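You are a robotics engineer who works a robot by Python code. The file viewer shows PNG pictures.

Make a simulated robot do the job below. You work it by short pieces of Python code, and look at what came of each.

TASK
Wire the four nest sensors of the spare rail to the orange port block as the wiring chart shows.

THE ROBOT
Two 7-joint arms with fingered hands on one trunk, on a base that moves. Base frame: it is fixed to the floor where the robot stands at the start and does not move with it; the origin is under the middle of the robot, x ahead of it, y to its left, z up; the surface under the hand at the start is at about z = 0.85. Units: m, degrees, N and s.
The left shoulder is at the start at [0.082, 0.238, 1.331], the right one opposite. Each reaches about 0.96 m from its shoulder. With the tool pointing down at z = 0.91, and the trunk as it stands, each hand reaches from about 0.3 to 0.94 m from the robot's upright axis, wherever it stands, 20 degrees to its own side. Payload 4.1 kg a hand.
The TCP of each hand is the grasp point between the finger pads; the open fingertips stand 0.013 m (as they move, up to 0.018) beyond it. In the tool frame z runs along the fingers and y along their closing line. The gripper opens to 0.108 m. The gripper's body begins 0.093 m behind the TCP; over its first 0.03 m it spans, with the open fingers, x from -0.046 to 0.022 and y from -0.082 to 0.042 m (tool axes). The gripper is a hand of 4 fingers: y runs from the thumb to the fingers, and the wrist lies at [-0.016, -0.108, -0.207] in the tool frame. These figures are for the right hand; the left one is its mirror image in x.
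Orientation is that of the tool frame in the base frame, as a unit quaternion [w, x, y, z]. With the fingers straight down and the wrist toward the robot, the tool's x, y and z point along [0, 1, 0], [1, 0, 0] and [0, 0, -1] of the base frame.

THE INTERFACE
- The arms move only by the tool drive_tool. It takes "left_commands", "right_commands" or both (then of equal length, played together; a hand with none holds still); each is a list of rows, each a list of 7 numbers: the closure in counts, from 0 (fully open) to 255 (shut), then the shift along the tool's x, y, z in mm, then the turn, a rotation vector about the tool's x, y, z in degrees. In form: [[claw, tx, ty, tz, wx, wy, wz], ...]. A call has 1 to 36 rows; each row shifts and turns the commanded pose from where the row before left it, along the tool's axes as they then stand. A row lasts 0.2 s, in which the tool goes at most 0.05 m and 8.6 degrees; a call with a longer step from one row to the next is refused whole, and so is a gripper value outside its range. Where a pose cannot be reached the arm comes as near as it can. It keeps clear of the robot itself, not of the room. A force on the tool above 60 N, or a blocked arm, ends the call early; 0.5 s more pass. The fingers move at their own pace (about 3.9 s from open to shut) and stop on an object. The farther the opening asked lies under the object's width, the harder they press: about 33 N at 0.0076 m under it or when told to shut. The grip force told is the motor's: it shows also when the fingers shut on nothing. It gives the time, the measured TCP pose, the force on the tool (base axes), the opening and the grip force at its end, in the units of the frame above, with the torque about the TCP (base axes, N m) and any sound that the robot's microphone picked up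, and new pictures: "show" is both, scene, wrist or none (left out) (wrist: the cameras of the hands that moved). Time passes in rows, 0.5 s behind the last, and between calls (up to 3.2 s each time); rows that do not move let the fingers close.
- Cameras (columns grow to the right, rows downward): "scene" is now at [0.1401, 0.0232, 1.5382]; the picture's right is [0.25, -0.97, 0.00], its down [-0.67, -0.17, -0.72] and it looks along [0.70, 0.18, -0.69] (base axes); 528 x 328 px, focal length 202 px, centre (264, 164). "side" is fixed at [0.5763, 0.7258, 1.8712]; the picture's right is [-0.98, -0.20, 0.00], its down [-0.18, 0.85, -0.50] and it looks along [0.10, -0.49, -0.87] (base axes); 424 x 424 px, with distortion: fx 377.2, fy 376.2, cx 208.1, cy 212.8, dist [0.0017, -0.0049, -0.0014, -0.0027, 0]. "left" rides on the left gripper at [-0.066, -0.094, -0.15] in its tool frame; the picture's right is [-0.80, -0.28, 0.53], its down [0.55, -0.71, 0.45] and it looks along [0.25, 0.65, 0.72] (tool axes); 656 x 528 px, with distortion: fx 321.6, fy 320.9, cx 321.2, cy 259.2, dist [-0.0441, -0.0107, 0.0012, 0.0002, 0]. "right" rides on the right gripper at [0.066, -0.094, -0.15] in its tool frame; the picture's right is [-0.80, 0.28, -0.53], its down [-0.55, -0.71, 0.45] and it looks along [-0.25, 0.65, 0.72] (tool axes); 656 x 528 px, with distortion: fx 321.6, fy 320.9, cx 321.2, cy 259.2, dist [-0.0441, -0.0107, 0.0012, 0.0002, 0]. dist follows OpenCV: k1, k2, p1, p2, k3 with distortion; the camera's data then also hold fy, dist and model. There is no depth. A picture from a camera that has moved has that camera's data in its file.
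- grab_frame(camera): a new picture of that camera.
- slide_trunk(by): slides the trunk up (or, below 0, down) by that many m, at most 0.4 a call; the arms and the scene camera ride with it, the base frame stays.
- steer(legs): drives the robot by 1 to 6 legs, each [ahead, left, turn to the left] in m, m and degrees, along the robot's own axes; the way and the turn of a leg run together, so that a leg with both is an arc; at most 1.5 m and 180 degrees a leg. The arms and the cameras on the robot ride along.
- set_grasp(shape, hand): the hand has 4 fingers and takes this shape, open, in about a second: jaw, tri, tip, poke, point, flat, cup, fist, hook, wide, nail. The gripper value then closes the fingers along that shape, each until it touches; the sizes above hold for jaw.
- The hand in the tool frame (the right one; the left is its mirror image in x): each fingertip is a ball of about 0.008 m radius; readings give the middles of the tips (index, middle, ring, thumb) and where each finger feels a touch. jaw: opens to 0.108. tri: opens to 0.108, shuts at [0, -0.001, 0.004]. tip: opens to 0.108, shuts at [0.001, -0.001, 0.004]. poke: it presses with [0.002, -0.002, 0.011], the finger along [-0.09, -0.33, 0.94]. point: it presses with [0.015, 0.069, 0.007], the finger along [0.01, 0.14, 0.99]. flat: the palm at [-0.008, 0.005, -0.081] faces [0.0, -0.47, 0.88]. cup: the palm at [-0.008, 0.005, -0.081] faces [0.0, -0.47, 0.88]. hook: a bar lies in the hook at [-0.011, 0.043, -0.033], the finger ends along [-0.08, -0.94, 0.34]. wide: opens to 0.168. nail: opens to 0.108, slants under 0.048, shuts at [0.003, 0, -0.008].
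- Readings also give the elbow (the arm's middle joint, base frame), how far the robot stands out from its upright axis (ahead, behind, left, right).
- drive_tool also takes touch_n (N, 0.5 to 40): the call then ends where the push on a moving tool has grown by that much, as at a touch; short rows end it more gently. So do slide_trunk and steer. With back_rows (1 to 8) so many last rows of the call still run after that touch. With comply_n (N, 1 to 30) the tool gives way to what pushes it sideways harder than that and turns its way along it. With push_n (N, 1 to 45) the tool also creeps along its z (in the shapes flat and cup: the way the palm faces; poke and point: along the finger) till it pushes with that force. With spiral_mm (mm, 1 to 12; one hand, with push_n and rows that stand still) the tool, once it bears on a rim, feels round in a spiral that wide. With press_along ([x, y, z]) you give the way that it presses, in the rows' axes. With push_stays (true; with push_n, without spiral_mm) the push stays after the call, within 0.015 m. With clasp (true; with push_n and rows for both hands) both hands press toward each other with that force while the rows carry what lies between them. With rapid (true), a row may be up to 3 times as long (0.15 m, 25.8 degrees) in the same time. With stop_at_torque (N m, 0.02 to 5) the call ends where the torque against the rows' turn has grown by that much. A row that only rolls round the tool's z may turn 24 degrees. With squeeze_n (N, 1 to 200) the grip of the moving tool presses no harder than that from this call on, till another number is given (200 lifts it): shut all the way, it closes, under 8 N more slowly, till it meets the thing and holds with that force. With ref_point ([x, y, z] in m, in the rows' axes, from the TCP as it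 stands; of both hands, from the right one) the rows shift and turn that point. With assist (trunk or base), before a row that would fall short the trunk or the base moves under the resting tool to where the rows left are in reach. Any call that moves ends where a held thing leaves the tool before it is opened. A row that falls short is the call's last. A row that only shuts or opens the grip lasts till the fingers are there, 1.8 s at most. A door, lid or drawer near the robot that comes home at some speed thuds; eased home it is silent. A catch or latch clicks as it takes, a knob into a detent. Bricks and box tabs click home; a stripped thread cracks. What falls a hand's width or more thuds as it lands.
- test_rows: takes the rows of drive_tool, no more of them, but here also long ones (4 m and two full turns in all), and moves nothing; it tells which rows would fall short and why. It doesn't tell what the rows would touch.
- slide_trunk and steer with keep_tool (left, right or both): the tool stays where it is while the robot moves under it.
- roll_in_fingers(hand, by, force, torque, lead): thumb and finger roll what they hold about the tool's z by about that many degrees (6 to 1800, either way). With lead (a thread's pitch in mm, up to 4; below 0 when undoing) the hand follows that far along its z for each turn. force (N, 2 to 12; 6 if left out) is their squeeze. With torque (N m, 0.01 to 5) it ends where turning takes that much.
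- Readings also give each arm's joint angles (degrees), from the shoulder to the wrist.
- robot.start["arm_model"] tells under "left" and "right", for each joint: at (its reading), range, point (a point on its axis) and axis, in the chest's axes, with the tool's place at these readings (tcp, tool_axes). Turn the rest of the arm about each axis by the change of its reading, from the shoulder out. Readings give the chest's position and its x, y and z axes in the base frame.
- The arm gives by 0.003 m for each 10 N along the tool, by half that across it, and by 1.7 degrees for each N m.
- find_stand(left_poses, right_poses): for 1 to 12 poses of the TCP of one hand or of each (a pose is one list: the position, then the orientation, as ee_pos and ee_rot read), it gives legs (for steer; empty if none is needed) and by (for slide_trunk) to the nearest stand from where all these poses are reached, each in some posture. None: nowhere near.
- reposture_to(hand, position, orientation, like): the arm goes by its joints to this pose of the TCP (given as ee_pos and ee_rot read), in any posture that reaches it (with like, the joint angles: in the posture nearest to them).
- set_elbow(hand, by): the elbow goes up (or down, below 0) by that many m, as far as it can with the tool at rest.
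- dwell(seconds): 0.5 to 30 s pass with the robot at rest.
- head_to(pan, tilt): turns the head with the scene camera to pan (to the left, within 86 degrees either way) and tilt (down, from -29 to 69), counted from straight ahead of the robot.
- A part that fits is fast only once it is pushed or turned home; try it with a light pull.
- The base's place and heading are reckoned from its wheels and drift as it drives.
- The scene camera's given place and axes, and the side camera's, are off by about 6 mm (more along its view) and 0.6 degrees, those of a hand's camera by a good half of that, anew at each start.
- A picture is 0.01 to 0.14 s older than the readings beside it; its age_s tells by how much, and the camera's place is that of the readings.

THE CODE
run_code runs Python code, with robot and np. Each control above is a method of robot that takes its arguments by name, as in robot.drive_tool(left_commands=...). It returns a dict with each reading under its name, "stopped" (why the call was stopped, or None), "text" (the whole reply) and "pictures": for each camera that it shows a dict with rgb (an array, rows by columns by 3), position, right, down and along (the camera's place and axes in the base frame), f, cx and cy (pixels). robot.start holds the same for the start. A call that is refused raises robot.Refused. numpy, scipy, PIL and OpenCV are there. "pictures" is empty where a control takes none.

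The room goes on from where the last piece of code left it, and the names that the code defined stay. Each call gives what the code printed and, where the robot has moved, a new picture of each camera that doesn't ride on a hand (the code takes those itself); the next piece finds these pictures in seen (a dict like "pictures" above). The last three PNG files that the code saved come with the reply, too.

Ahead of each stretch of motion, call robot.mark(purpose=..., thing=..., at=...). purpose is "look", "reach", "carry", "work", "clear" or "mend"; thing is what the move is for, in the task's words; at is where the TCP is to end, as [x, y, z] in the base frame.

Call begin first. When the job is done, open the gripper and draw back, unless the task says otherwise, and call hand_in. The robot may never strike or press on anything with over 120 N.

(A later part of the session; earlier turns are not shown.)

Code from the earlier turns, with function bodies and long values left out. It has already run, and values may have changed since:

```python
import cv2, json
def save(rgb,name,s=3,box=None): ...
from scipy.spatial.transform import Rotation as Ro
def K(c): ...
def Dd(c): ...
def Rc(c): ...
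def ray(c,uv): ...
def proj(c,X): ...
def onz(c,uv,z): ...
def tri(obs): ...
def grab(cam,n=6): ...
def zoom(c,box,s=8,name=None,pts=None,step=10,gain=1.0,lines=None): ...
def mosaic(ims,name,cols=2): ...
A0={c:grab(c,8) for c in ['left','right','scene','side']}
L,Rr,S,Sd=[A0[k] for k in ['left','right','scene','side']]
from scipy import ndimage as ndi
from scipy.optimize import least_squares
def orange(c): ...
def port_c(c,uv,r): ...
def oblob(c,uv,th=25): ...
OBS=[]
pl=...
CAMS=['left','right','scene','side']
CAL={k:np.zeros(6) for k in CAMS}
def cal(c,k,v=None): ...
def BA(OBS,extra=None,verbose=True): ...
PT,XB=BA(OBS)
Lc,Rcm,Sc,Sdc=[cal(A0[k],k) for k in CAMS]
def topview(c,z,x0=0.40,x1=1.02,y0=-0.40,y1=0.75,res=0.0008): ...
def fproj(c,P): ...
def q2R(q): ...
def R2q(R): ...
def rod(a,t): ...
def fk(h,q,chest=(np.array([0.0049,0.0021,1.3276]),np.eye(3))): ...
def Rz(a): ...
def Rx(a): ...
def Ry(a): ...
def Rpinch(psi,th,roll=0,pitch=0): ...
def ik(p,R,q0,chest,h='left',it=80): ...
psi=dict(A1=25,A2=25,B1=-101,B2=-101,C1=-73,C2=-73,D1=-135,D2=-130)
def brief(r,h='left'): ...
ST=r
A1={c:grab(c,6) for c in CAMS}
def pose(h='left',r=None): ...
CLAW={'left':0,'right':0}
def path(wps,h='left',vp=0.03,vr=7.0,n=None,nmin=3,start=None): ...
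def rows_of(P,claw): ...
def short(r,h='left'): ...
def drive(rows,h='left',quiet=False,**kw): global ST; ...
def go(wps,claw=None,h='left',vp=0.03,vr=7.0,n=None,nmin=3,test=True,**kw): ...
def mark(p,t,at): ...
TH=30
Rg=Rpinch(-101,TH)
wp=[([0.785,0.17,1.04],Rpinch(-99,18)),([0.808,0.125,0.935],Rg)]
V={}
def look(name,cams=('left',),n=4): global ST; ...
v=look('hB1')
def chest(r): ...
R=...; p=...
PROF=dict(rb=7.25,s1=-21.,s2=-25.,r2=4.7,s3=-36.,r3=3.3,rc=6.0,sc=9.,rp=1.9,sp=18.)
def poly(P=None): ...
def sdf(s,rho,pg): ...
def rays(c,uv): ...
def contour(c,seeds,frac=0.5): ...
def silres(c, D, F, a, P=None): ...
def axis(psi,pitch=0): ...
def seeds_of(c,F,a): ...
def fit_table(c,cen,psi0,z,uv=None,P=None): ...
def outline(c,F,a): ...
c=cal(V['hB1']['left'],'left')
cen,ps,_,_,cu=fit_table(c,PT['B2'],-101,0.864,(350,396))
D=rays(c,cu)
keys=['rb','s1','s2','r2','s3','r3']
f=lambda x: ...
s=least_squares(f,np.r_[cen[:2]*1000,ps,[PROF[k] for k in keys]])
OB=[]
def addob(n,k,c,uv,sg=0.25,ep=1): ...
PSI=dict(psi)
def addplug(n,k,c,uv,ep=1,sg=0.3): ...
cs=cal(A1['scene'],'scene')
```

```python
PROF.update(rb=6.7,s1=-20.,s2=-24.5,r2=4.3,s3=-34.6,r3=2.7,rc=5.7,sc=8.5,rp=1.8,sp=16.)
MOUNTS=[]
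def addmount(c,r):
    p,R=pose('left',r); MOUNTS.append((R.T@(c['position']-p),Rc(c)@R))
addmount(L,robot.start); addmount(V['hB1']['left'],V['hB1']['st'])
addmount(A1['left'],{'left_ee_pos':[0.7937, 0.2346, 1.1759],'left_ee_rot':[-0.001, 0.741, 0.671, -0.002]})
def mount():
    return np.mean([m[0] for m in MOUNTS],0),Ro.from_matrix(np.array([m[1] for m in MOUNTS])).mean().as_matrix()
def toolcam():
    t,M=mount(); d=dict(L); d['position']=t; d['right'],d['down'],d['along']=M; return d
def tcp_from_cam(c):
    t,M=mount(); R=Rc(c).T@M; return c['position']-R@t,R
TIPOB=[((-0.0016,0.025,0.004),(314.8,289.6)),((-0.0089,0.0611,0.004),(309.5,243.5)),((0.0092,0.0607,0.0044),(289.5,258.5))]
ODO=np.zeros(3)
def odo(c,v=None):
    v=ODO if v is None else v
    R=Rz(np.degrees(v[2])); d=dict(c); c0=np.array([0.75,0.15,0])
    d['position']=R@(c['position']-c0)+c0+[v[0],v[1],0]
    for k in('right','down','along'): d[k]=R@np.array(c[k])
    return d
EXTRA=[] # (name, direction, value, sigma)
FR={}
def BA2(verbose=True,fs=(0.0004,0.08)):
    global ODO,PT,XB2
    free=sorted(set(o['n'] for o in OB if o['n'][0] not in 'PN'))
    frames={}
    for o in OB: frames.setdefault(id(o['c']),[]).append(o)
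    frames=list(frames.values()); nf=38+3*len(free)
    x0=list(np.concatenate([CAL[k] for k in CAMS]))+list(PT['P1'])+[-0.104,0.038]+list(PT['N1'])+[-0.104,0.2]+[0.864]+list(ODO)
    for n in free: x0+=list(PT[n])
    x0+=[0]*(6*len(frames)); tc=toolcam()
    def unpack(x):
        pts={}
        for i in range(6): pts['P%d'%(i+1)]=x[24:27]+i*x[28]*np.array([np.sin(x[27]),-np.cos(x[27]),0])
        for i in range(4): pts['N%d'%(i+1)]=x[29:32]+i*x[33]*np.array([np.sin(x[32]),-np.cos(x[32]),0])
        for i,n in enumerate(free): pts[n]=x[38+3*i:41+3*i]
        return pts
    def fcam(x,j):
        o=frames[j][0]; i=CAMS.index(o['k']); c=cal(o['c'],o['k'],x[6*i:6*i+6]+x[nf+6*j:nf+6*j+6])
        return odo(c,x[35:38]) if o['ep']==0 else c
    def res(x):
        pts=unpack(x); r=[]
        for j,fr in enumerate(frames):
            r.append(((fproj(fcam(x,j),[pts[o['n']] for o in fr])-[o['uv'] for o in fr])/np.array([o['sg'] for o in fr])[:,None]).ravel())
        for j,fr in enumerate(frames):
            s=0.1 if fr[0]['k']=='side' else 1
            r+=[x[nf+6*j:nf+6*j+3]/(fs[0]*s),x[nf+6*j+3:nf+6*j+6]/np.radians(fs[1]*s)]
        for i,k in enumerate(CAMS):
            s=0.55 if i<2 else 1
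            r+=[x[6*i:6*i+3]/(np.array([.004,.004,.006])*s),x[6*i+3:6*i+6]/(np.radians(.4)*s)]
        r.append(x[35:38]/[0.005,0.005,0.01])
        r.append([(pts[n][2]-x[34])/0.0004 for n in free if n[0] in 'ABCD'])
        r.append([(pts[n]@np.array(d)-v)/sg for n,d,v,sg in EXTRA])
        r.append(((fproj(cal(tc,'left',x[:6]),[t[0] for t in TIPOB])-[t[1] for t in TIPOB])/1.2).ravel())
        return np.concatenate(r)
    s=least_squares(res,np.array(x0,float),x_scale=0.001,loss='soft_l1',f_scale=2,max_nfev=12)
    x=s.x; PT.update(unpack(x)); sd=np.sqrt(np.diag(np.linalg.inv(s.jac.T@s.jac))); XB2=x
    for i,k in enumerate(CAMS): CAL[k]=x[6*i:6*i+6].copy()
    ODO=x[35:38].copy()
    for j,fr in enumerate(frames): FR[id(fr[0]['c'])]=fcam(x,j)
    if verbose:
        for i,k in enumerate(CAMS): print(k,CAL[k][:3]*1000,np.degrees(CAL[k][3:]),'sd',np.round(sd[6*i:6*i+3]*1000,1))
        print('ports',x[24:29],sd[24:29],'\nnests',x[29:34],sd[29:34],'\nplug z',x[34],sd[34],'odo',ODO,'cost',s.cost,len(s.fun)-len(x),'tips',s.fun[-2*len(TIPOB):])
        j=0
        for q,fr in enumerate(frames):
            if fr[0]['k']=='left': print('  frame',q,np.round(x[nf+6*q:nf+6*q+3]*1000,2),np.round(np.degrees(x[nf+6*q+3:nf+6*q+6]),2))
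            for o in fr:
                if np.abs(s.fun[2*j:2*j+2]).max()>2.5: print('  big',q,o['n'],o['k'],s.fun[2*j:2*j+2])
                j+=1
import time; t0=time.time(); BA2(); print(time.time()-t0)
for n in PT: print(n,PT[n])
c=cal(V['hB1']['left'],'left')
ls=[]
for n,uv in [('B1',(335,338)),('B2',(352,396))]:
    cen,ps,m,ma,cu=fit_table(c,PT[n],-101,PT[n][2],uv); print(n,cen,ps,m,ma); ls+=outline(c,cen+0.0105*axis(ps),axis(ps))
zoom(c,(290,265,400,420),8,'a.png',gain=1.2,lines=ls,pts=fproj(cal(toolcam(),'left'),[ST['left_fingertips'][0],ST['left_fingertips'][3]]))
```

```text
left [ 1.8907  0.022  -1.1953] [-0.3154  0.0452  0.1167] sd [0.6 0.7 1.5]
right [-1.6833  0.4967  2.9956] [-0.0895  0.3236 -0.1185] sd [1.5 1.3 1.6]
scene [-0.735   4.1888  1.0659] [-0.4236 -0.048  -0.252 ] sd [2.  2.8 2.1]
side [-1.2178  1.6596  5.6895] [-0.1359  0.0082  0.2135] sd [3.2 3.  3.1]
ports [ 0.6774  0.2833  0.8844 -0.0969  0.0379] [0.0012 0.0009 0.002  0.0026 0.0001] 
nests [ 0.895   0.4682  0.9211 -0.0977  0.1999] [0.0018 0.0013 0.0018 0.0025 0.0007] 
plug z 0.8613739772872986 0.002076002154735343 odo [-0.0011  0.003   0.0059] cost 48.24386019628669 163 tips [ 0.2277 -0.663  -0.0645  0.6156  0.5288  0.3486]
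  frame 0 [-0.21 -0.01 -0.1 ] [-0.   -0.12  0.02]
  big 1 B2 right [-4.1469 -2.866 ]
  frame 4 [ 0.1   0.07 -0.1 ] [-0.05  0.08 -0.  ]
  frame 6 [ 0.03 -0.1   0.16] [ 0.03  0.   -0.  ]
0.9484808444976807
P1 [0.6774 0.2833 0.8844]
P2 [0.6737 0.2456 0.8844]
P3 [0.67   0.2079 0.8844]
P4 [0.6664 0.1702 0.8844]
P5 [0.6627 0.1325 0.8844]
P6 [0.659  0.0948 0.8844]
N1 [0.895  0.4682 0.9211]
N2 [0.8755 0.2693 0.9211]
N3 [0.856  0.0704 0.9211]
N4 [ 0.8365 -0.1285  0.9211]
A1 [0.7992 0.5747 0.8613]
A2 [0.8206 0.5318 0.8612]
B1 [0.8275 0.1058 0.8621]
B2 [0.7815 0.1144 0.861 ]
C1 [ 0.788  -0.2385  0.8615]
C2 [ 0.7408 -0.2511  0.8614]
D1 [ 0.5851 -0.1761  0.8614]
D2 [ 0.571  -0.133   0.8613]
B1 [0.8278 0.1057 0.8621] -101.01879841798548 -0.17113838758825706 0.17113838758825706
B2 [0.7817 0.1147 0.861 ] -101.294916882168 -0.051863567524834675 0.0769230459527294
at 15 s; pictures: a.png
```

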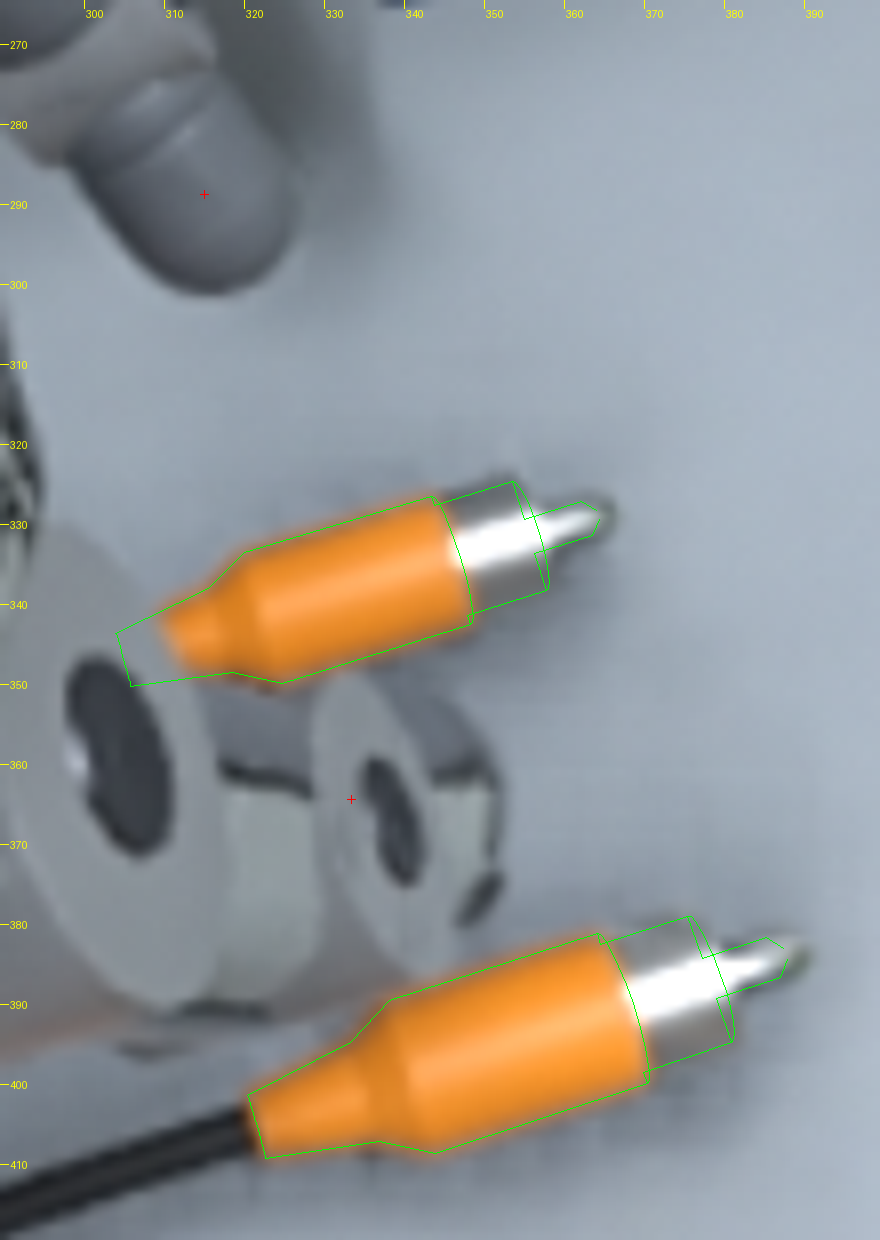

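```python
PROF.update(sp=18.,rp=2.0,sc=8.6,rc=5.9)
OB[:]=[o for o in OB if not(o['n']=='B2' and o['k']=='right')]
u=np.array([-0.075,1,0.02]);u/=np.linalg.norm(u); zg=np.array([0,0,1.])-u*u[2]; zg/=np.linalg.norm(zg)
G=np.stack([np.cross(u,zg),u,zg],1); GC=np.array([-0.0008,-0.0005,0.0037])
def gpose(cen,psi_,roll=0,pitch=0,th=None):
    R=Rpinch(psi_,TH if th is None else th,roll,pitch)@G.T; return np.array(cen)-R@GC,R
cen=np.array([0.8280,0.1057,0.8612]); a=axis(-101)
g=cen+0.000*a
r=go([gpose(g+[-0.003,0.003,0.03],-101),gpose(g+[0,0,0.008],-101)],190,vp=0.015,test=False)
v=look('gB1'); c=v['left']; addmount(c,ST); print(MOUNTS[-1][0])
print('target',gpose(g+[0,0,0.008],-101)[0],'cam tcp',tcp_from_cam(c)[0], Ro.from_matrix(gpose(g,-101)[1].T@tcp_from_cam(c)[1]).as_rotvec(degrees=True))
cc=cal(c,'left')
zoom(cc,(270,250,400,400),8,'a.png',gain=1.2,lines=outline(cc,cen+0.0105*a,a)); save(c['rgb'],'b.png',2)
```

```text
t 16.3 stop None p [0.8281 0.1087 0.8703] F [0.8, -0.2, 0.3] T [0.06, -0.01, 0.0] w 0.0259 g 0.1
   tips [0.0005, 0.0209, 0.0051] [0.0008, -0.0223, 0.0031] q [16.7, 38.2, -26.5, 99.2, 45.1, -50.1, 39.9] elb [0.42 0.37 1.04] base [0.1659, -0.0644, -5.7] 1.3277
   > left joints allow a turn about the tool's z of: [110.0, -150.0]
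[-0.0663 -0.094  -0.1506]
target [0.8288 0.1082 0.872 ] cam tcp [0.8282 0.1078 0.8705] [ 0.0293 -0.0991  0.0739]
at 16 s; pictures: scene, side, a.png, b.png
```

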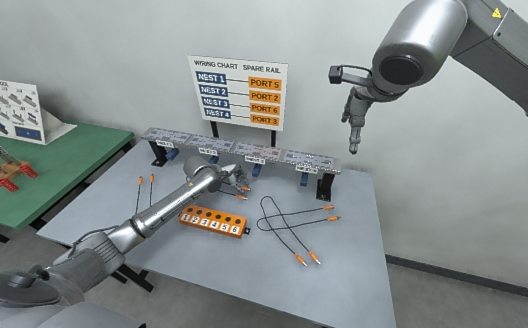

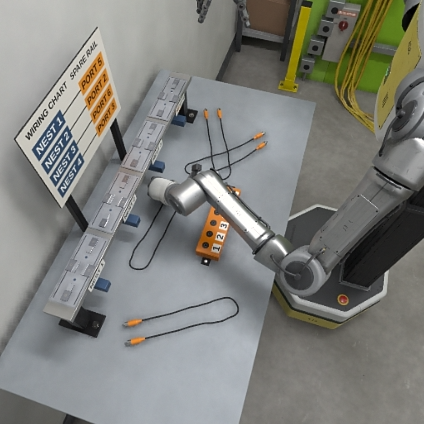

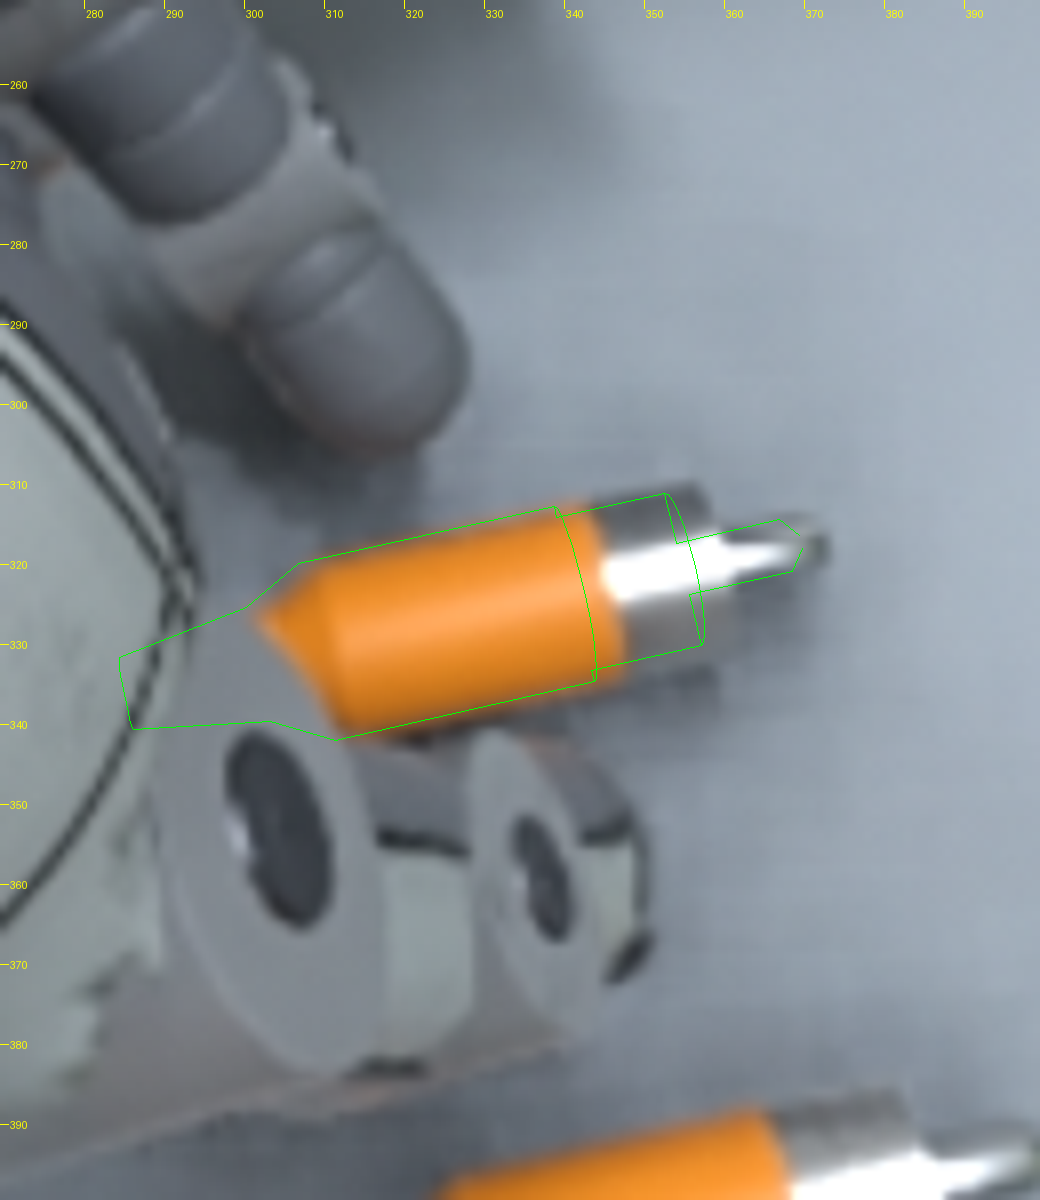

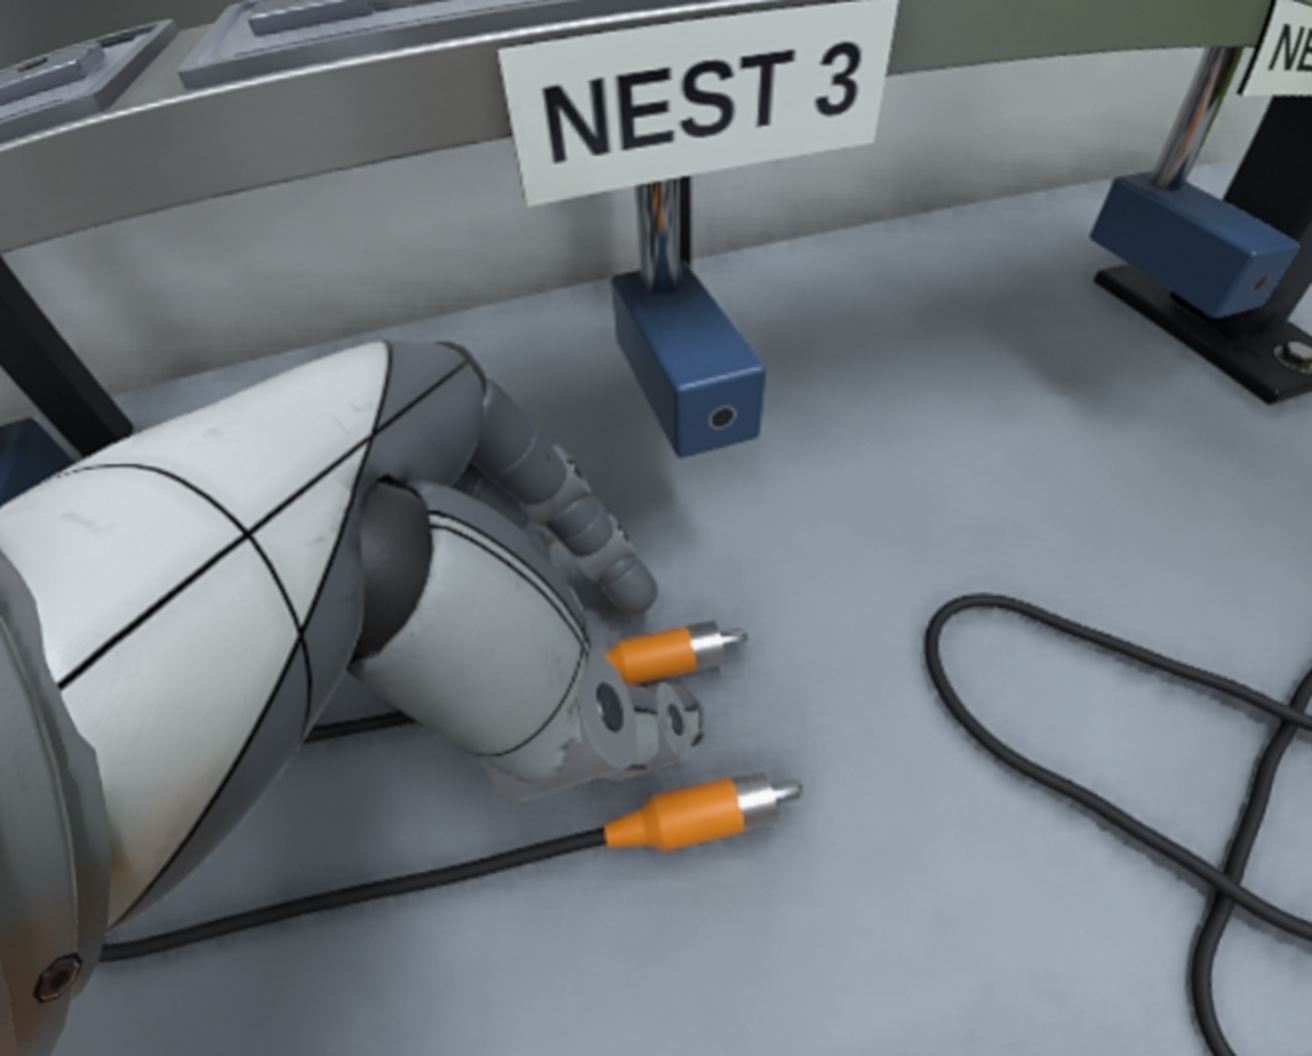

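```python
def sock_c(c,uv,r=6):
    # centre of a sensor socket (grey ring + dark hole) on the blue face
    a=np.asarray(c['rgb'],float); b=a[...,2]; uv=np.array(uv,float); Y,X=np.mgrid[:b.shape[0],:b.shape[1]]
    sm=ndi.gaussian_filter(b,1.0); d=np.hypot(X-uv[0],Y-uv[1]); i=np.argmin(np.where(d<r,sm,1e9)); uv=np.array([X.flat[i],Y.flat[i]],float)
    for it in range(3):
        d=np.hypot(X-uv[0],Y-uv[1]); m=d<r; hi=np.median(b[(d>r*0.8)&m]); lo=b[d<1.6].mean()
        w=np.clip(((hi-b)/(hi-lo)-0.3)/0.5,0,1)*m; uv=np.array([(w*X).sum(),(w*Y).sum()])/w.sum()
    return uv
c=V['gB1']['left']; cc=cal(c,'left')
for n in ['N3','N4']:
    uv=sock_c(c,proj(cc,PT[n])[0],8 if n=='N3' else 6); print(n,uv,uv-proj(cc,PT[n])[0]); addob(n,'left',c,uv)
for n,uv in [('B1',(330,328)),('B2',(350,408))]: addplug(n,'left',c,uv); print(OB[-1]['uv']-proj(cc,PT[n])[0])
TIPOB.append(((0.0005,0.0209,0.0051),(316.2,294.6)))
BA2(fs=(0.0006,0.12))
print(PT['B1'],PT['N2'])
zoom(c,(330,180,390,240),12,'a.png',gain=1.5)
for r_,c_ in [(V['hB1']['st'],V['hB1']['left']),(ST,c)]:
    t,Rt,_,_=fk('left',r_['left_joint angles'],chest(r_)); p,R=pose('left',r_)
    print(Rt.T@(p-t),Ro.from_matrix(R.T@Rt).as_rotvec(degrees=True),Rt.T@(tcp_from_cam(c_)[0]-t),Ro.from_matrix(tcp_from_cam(c_)[1].T@Rt).as_rotvec(degrees=True),r_['chest axes'])
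```

```text
N3 [360.6859 208.3442] [2.8426 1.153 ]
N4 [629.7035 141.119 ] [1.8169 0.707 ]
B1 left [0.8269 0.104  0.8621] -100.4 -0.24 0.24
[ 3.1423 -0.3278]
B2 left [0.7812 0.1129 0.861 ] -101.2 -0.12 0.12
[ 2.928  -0.7059]
left [ 1.6258  0.3116 -2.3956] [-0.3274  0.0021  0.1627] sd [0.6 0.7 1.7]
right [-0.9467  0.9318  2.2386] [-0.1195  0.281  -0.0901] sd [1.5 1.4 1.7]
scene [-0.4306  4.9703 -0.8527] [-0.3893 -0.0656 -0.227 ] sd [2.1 2.9 2.2]
side [-1.5202  2.3035  3.2897] [-0.1261  0.0314  0.2307] sd [3.2 3.  3. ]
ports [ 0.6766  0.2837  0.8839 -0.0977  0.038 ] [0.0013 0.0009 0.002  0.0027 0.0001] 
nests [ 0.8952  0.4692  0.9205 -0.099   0.2005] [0.0019 0.0013 0.0018 0.0026 0.0007] 
plug z 0.8611928443481167 0.002100776892600849 odo [-0.0017  0.0029  0.0055] cost 40.700559897778234 171 tips [ 0.4489 -1.002   0.1264  0.503   0.8091  0.1927 -0.6437  0.8934]
  frame 0 [-0.27 -0.06 -0.22] [ 0.   -0.13  0.02]
  frame 4 [ 0.21 -0.05  0.01] [-0.04  0.13 -0.02]
  frame 6 [0.44 0.02 0.65] [0.03 0.09 0.01]
  frame 9 [-0.58 -0.13 -0.54] [-0.03 -0.15  0.03]
[0.8269 0.1057 0.8618] [0.8754 0.2697 0.9205]
[0.002  0.0044 0.0016] [-0.2968  0.08   -0.0942] [0.0031 0.0047 0.0018] [-0.2438  0.0679  0.0554] [[0.995, -0.0995, -0.0039], [0.0995, 0.995, -0.0008], [0.004, 0.0004, 1.0]]
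[0.0021 0.004  0.0025] [-0.2107  0.0081  0.1513] [0.0012 0.0042 0.0027] [-0.2634  0.0773  0.0577] [[0.995, -0.0994, -0.004], [0.0994, 0.995, -0.0007], [0.0041, 0.0003, 1.0]]
at 16 s; pictures: a.png
```

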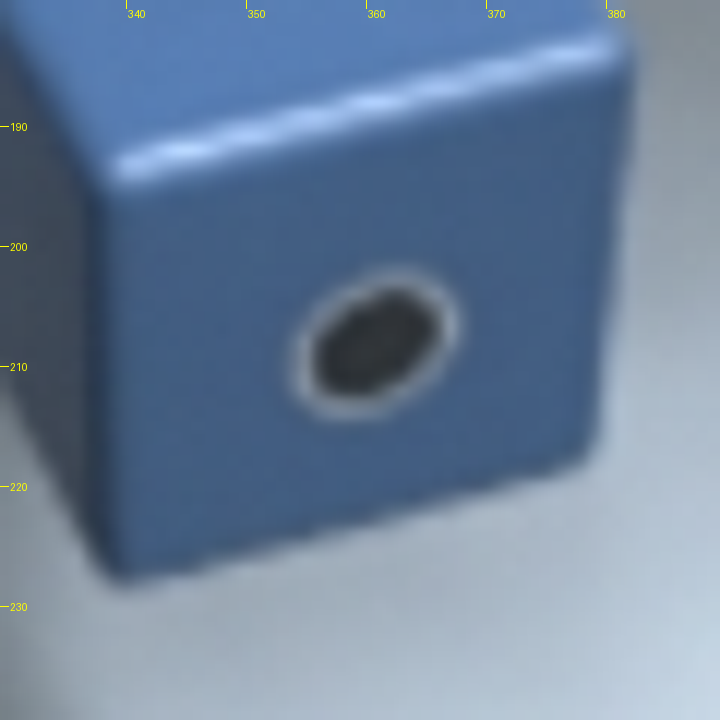

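```python
def rel(d,n=1,claw=None,R=None):
    R=pose()[1] if R is None else R
    return [[float(CLAW['left'] if claw is None else claw)]+[float(x) for x in R.T@np.array(d,float)*1000/n]+[0.,0.,0.]]*n
rows=rel(0.0014*a+[0,0,-0.002],1)+rel([0,0,-0.007],7)
r=drive(rows,touch_n=2.5)
v=look('tB1'); c=v['left']; addmount(c,ST); print(tcp_from_cam(c)[0]+pose()[1]@GC)
cc=cal(c,'left'); zoom(cc,(270,250,400,400),8,'a.png',gain=1.2)
```

```text
t 18.1 stop None p [0.8285 0.1074 0.8632] F [-0.2, -0.6, 1.2] T [0.02, 0.01, 0.03] w 0.0259 g 0.1
   tips [0.0005, 0.0209, 0.0051] [0.0008, -0.0223, 0.0031] q [16.7, 37.7, -26.8, 98.3, 44.8, -49.4, 39.4] elb [0.42 0.37 1.04] base [0.1659, -0.0644, -5.7] 1.3278
   > left_touch: [-, -, -, [0.0079, -0.0241, 0.0118]]
   > left joints allow a turn about the tool's z of: [110.0, -100.0]
[0.8276 0.1043 0.8617]
at 18 s; pictures: scene, side, a.png
```

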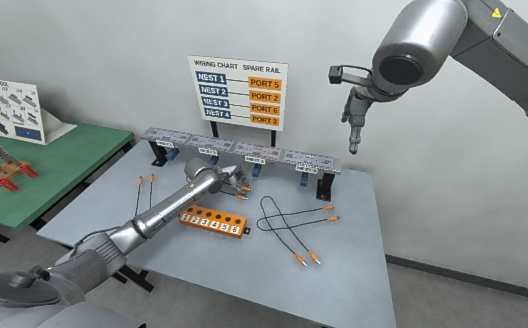

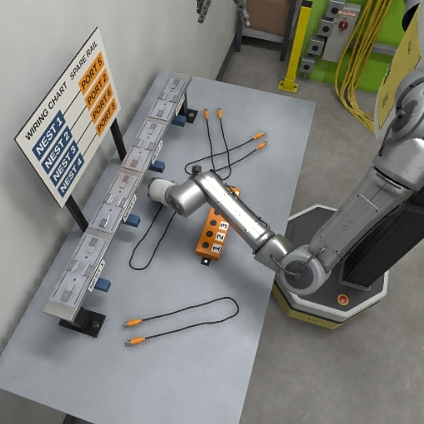

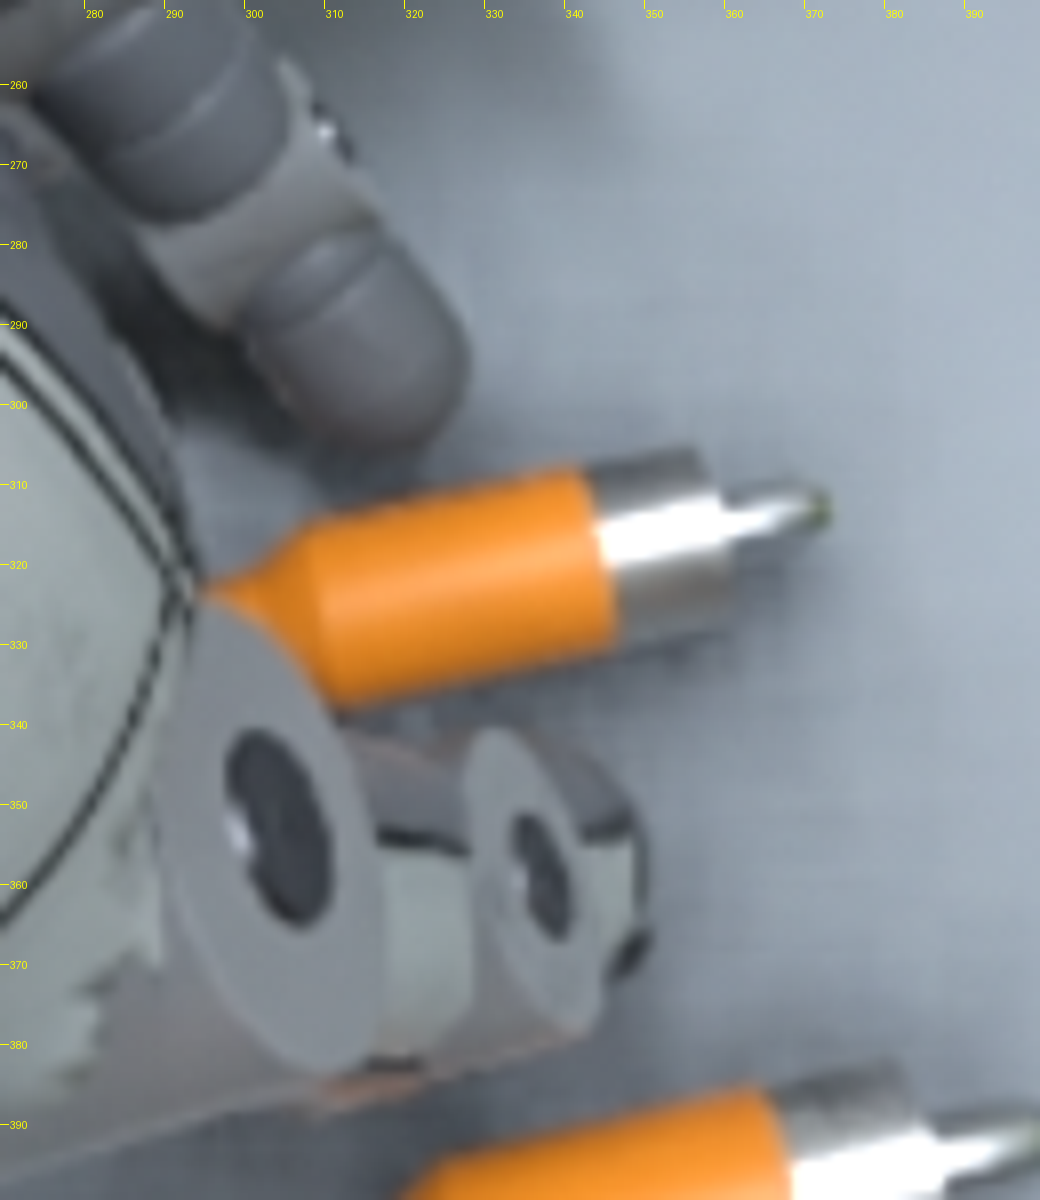

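```python
def fuse_data():
    rows=[]
    for k,v in V.items():
        if 'left' not in v: continue
        r_=v['st']; t,Rt,_,_=fk('left',r_['left_joint angles'],chest(r_)); p,R=pose('left',r_); pc,Rcam=tcp_from_cam(v['left'])
        rows.append((k,t,Rt,p,pc,Rcam))
    return rows
for k,t,Rt,p,pc,Rcam in fuse_data(): print(k,(p-t)*1000,(pc-t)*1000)
p,R=pose(); print('touch',p+R@np.array([0.0079,-0.0241,0.0118]), tcp_from_cam(c)[0]+R@np.array([0.0079,-0.0241,0.0118]))
c=V['tB1']['left']; cc=cal(c,'left')
for n in ['N3','N4']:
    uv=sock_c(c,proj(cc,PT[n])[0],8 if n=='N3' else 6); print(n,uv,uv-proj(cc,PT[n])[0]); addob(n,'left',c,uv)
for n,uv in [('B1',(330,322)),('B2',(350,402))]: addplug(n,'left',c,uv); print(OB[-1]['uv']-proj(cc,PT[n])[0])
BA2(fs=(0.0006,0.03))
EXTRA[:]=[('B1',(0,0,1),0.8572,0.001)]
BA2(fs=(0.0006,0.03))
print(PT['B1'],PT['N2'], R.T@(PT['B1']-p))
```

```text
hB1 [ 4.4907  0.0376 -2.3531] [ 4.9967  1.0606 -3.359 ]
gB1 [ 3.9986  0.122  -3.2716] [ 4.1245 -0.659  -3.3584]
tB1 [ 3.6332  0.2123 -4.3356] [ 3.5685 -0.4382 -3.0914]
touch [0.8044 0.1112 0.8495] [0.8043 0.1105 0.8508]
N3 [360.0986 198.8951] [ 2.8041 -1.6136]
N4 [635.5739 132.5084] [ 3.9293 -1.3659]
B1 left [0.8269 0.1039 0.8618] -101.1 -0.13 0.13
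[ 2.7387 -1.1299]
B2 left [0.7805 0.1133 0.8611] -101.3 -0.05 0.07
[ 2.6324 -0.7195]
left [ 1.4989  0.408  -3.4061] [-0.343   0.0023  0.1869] sd [0.5 0.6 1.6]
right [-0.8932  1.4825  1.1627] [-0.1208  0.3033 -0.0841] sd [1.4 1.3 1.6]
scene [-0.4247  4.7751 -1.5743] [-0.414  -0.0815 -0.2169] sd [2.  2.8 2.1]
side [-0.8701  1.5092  3.1921] [-0.1372  0.0765  0.2265] sd [3.1 2.9 2.8]
ports [ 0.6759  0.2836  0.8852 -0.0975  0.0379] [0.0011 0.0008 0.0016 0.0024 0.0001] 
nests [ 0.894   0.4687  0.922  -0.0995  0.2001] [0.0015 0.0011 0.0014 0.0022 0.0006] 
plug z 0.8624785182054139 0.0016614493216718241 odo [-0.0009  0.0032  0.0058] cost 52.89294151753964 179 tips [ 0.4555 -1.0195  0.1185  0.6984  0.8939  0.3355 -0.6316  0.8392]
  frame 0 [-0.62  0.   -0.12] [ 0.   -0.02  0.01]
  big 0 A2 left [-2.6299 -0.8956]
  frame 4 [ 1.05  0.04 -0.28] [-0.    0.03 -0.  ]
  frame 6 [ 1.19 -0.47  0.15] [0.01 0.02 0.01]
  frame 9 [-0.61 -0.3  -0.57] [-0.   -0.01  0.01]
  frame 10 [-0.95  0.37  0.73] [-0.01 -0.03 -0.02]
left [ 1.3055  0.8271 -0.7162] [-0.2983  0.0017  0.2012] sd [0.5 0.6 1.3]
right [-0.8785  1.6036  3.0203] [-0.1147  0.3511 -0.0696] sd [1.4 1.3 1.6]
scene [-0.2339  5.1234 -1.1409] [-0.4352 -0.044  -0.2034] sd [2.  2.8 2.1]
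side [-2.028   2.7646  1.6334] [-0.1433  0.0147  0.2791] sd [3.2 3.  2.8]
ports [ 0.6776  0.2843  0.8816 -0.0981  0.0381] [0.001  0.0008 0.0012 0.0024 0.0001] 
nests [ 0.8965  0.4698  0.919  -0.0999  0.2008] [0.0013 0.0011 0.0011 0.0022 0.0005] 
plug z 0.8587191284493794 0.001208186799279565 odo [-0.0017  0.0033  0.0058] cost 57.28076769568927 180 tips [ 0.651  -1.0143  0.2314  0.2882  0.8226  0.0821 -0.4325  0.9234]
  frame 0 [-0.46 -0.18 -0.32] [ 0.   -0.01  0.  ]
  big 0 A2 left [-2.5076 -0.8142]
  frame 4 [ 1.51 -0.25 -0.59] [ 0.    0.03 -0.01]
  frame 6 [ 0.79 -0.14  0.23] [0.01 0.02 0.01]
  frame 9 [-0.9  -0.06 -0.25] [-0.   -0.01  0.01]
  frame 10 [-1.24  0.63  1.07] [-0.01 -0.03 -0.02]
[0.8284 0.1054 0.8592] [0.8764 0.27   0.919 ] [0.0002 0.0002 0.0045]
at 18 s; pictures: none, as the robot has not moved
```

```python
r=drive([[255,0,0,0,0,0,0]]*3,squeeze_n=20)
v=look('cB1'); c=v['left']; addmount(c,ST)
cc=cal(c,'left'); zoom(cc,(270,250,400,400),8,'a.png',gain=1.2)
```

```text
t 20.0 stop None p [0.8285 0.1076 0.8628] F [-0.3, -0.2, 1.4] T [-0.01, 0.02, 0.04] w 0.0074 g 20.5
   tips [-0.0017, 0.0101, 0.0043] [0.0, -0.0123, 0.0019] q [16.7, 37.7, -26.8, 98.3, 44.9, -49.4, 39.4] elb [0.42 0.37 1.04] base [0.1659, -0.0644, -5.7] 1.3277
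   > left_mean force: [0.07, -0.06, 0.56]
   > left_touch: [[-0.0012, 0.005, 0.005], -, -, [-0.0007, -0.0069, 0.0045]]
   > right_mean force: [0.03, -0.04, -0.09]
   > left joints allow a turn about the tool's z of: [110.0, -100.0]
at 20 s; pictures: scene, side, a.png
```

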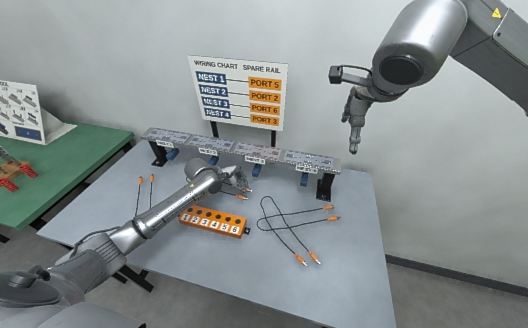

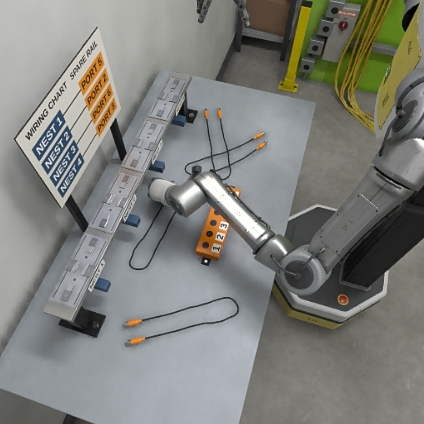

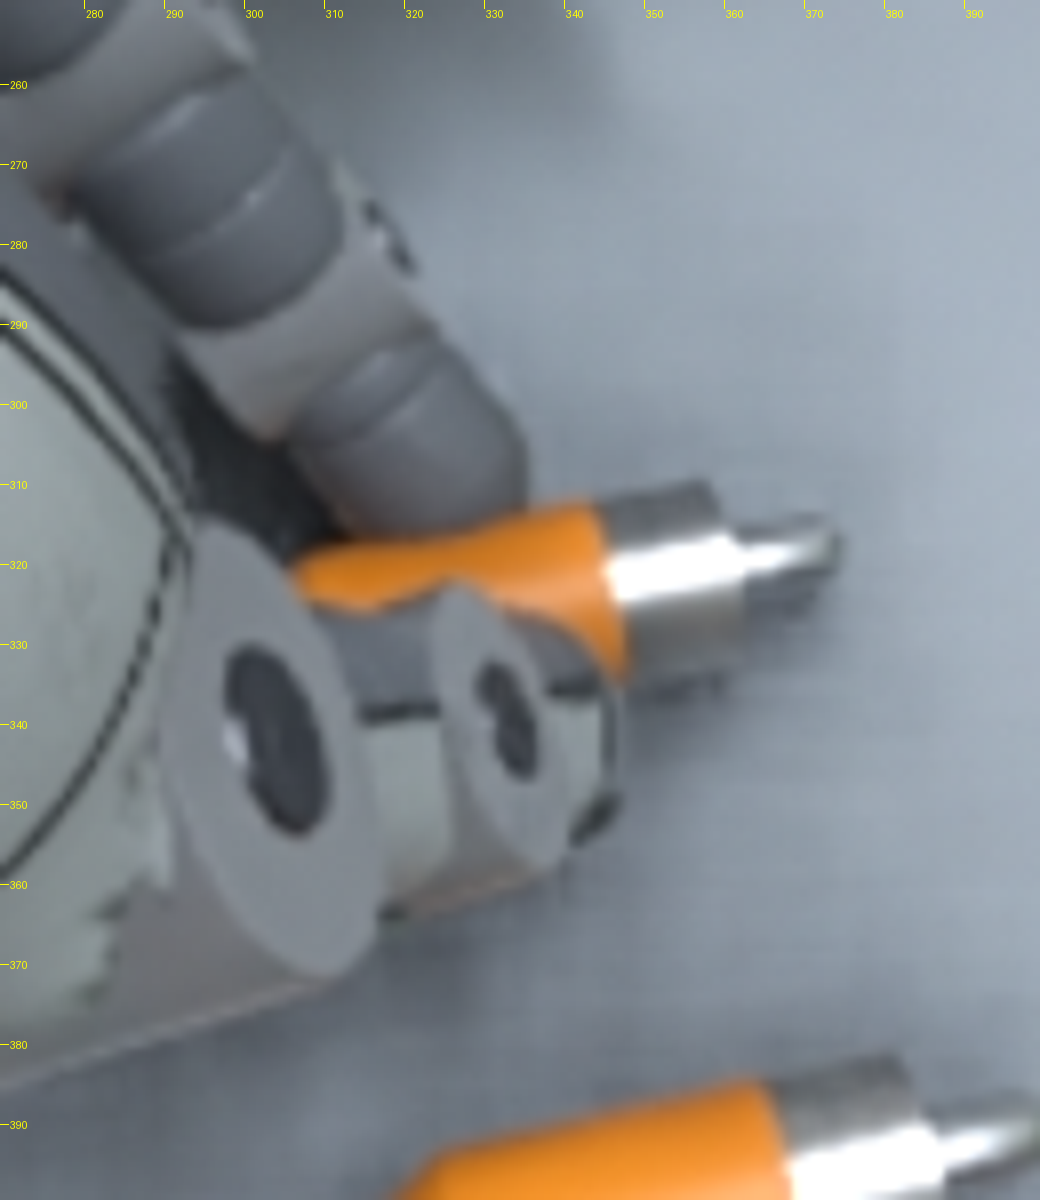

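```python
PSN=-5.7; an=axis(PSN)
GP=np.array([-0.0005,-0.001,0.0062])  # plug barrel centre in the tool frame
def hpose(cen,psi_,roll=0,pitch=0):
    R=Rpinch(psi_,TH,roll,pitch)@G.T; return np.array(cen)-R@GP,R
mark('carry','sensor plug to nest 2',hpose(PT['N2']-0.019*an,PSN,10)[0])
r=drive(rel([0,0,0.004],1)+rel([-0.004,0.002,0.024],3))
v=look('lB1'); c=v['left']; addmount(c,ST)
d=np.abs(orange(c)-orange(V['cB1']['left']))[305:340,300:352].mean(); print('change',d)
ims=[zoom(c,(290,280,400,380),7,gain=1.2)]
if d<8 and r['left_width']>0.005:
    wp=[hpose([0.815,0.17,0.925],-60,5),hpose(PT['N2']-0.056*an,PSN-3,10),hpose(PT['N2']-0.042*an,PSN,10)]
    t=go(wp,test='only',vr=6.5)
    if 'every row' in t['text']:
        r=go(wp,test=False,vr=6.5)
        v=look('pN2',('left','scene','side')); c=v['left']; addmount(c,ST)
        cc=cal(c,'left'); ims.append(zoom(cc,(290,270,440,380),7,gain=1.2,pts=fproj(cc,[PT['N2'],PT['N2']-0.013*an]))); save(c['rgb'],'b.png',2)
mosaic(ims,'a.png',1)
```

```text
t 21.3 stop None p [0.8246 0.1115 0.8914] F [0.6, -0.2, -0.2] T [-0.01, -0.02, -0.02] w 0.0068 g 20.4
   tips [-0.0021, 0.0085, 0.0036] [0.0, -0.0123, 0.0019] q [16.6, 39.4, -25.6, 102.4, 45.0, -52.4, 41.7] elb [0.42 0.38 1.05] base [0.1659, -0.0644, -5.7] 1.3277
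   > left_touch: [[-0.0005, 0.006, 0.0051], -, -, [0.0003, -0.0067, 0.0047]]
   > left joints allow a turn about the tool's z of: [140.0, -140.0]
change 3.3565934065934067
test: every row is in reach
left fingertips at the last pose, as now bent (base frame): [[0.835, 0.284, 0.918], [0.793, 0.283, 0.973], [0.773, 0.281, 0.972], [0.832, 0.263, 0.922]] 17
t 25.2 stop None p [0.8306 0.2747 0.9223] F [0.0, 0.5, -0.6] T [0.01, 0.0, 0.0] w 0.0067 g 20.3
   tips [-0.0021, 0.01, 0.0039] [0.0, -0.0123, 0.0019] q [15.2, 16.4, -6.6, 101.0, -14.7, -96.6, 112.9] elb [0.4  0.25 0.98] base [0.1659, -0.0644, -5.7] 1.3282
   > left_touch: [[-0.0006, 0.0052, 0.0051], -, -, [-0.0003, -0.0073, 0.0045]]
   > left joints allow a turn about the tool's z of: [360.0, -150.0]
at 25 s; pictures: scene, side, b.png, a.png
```

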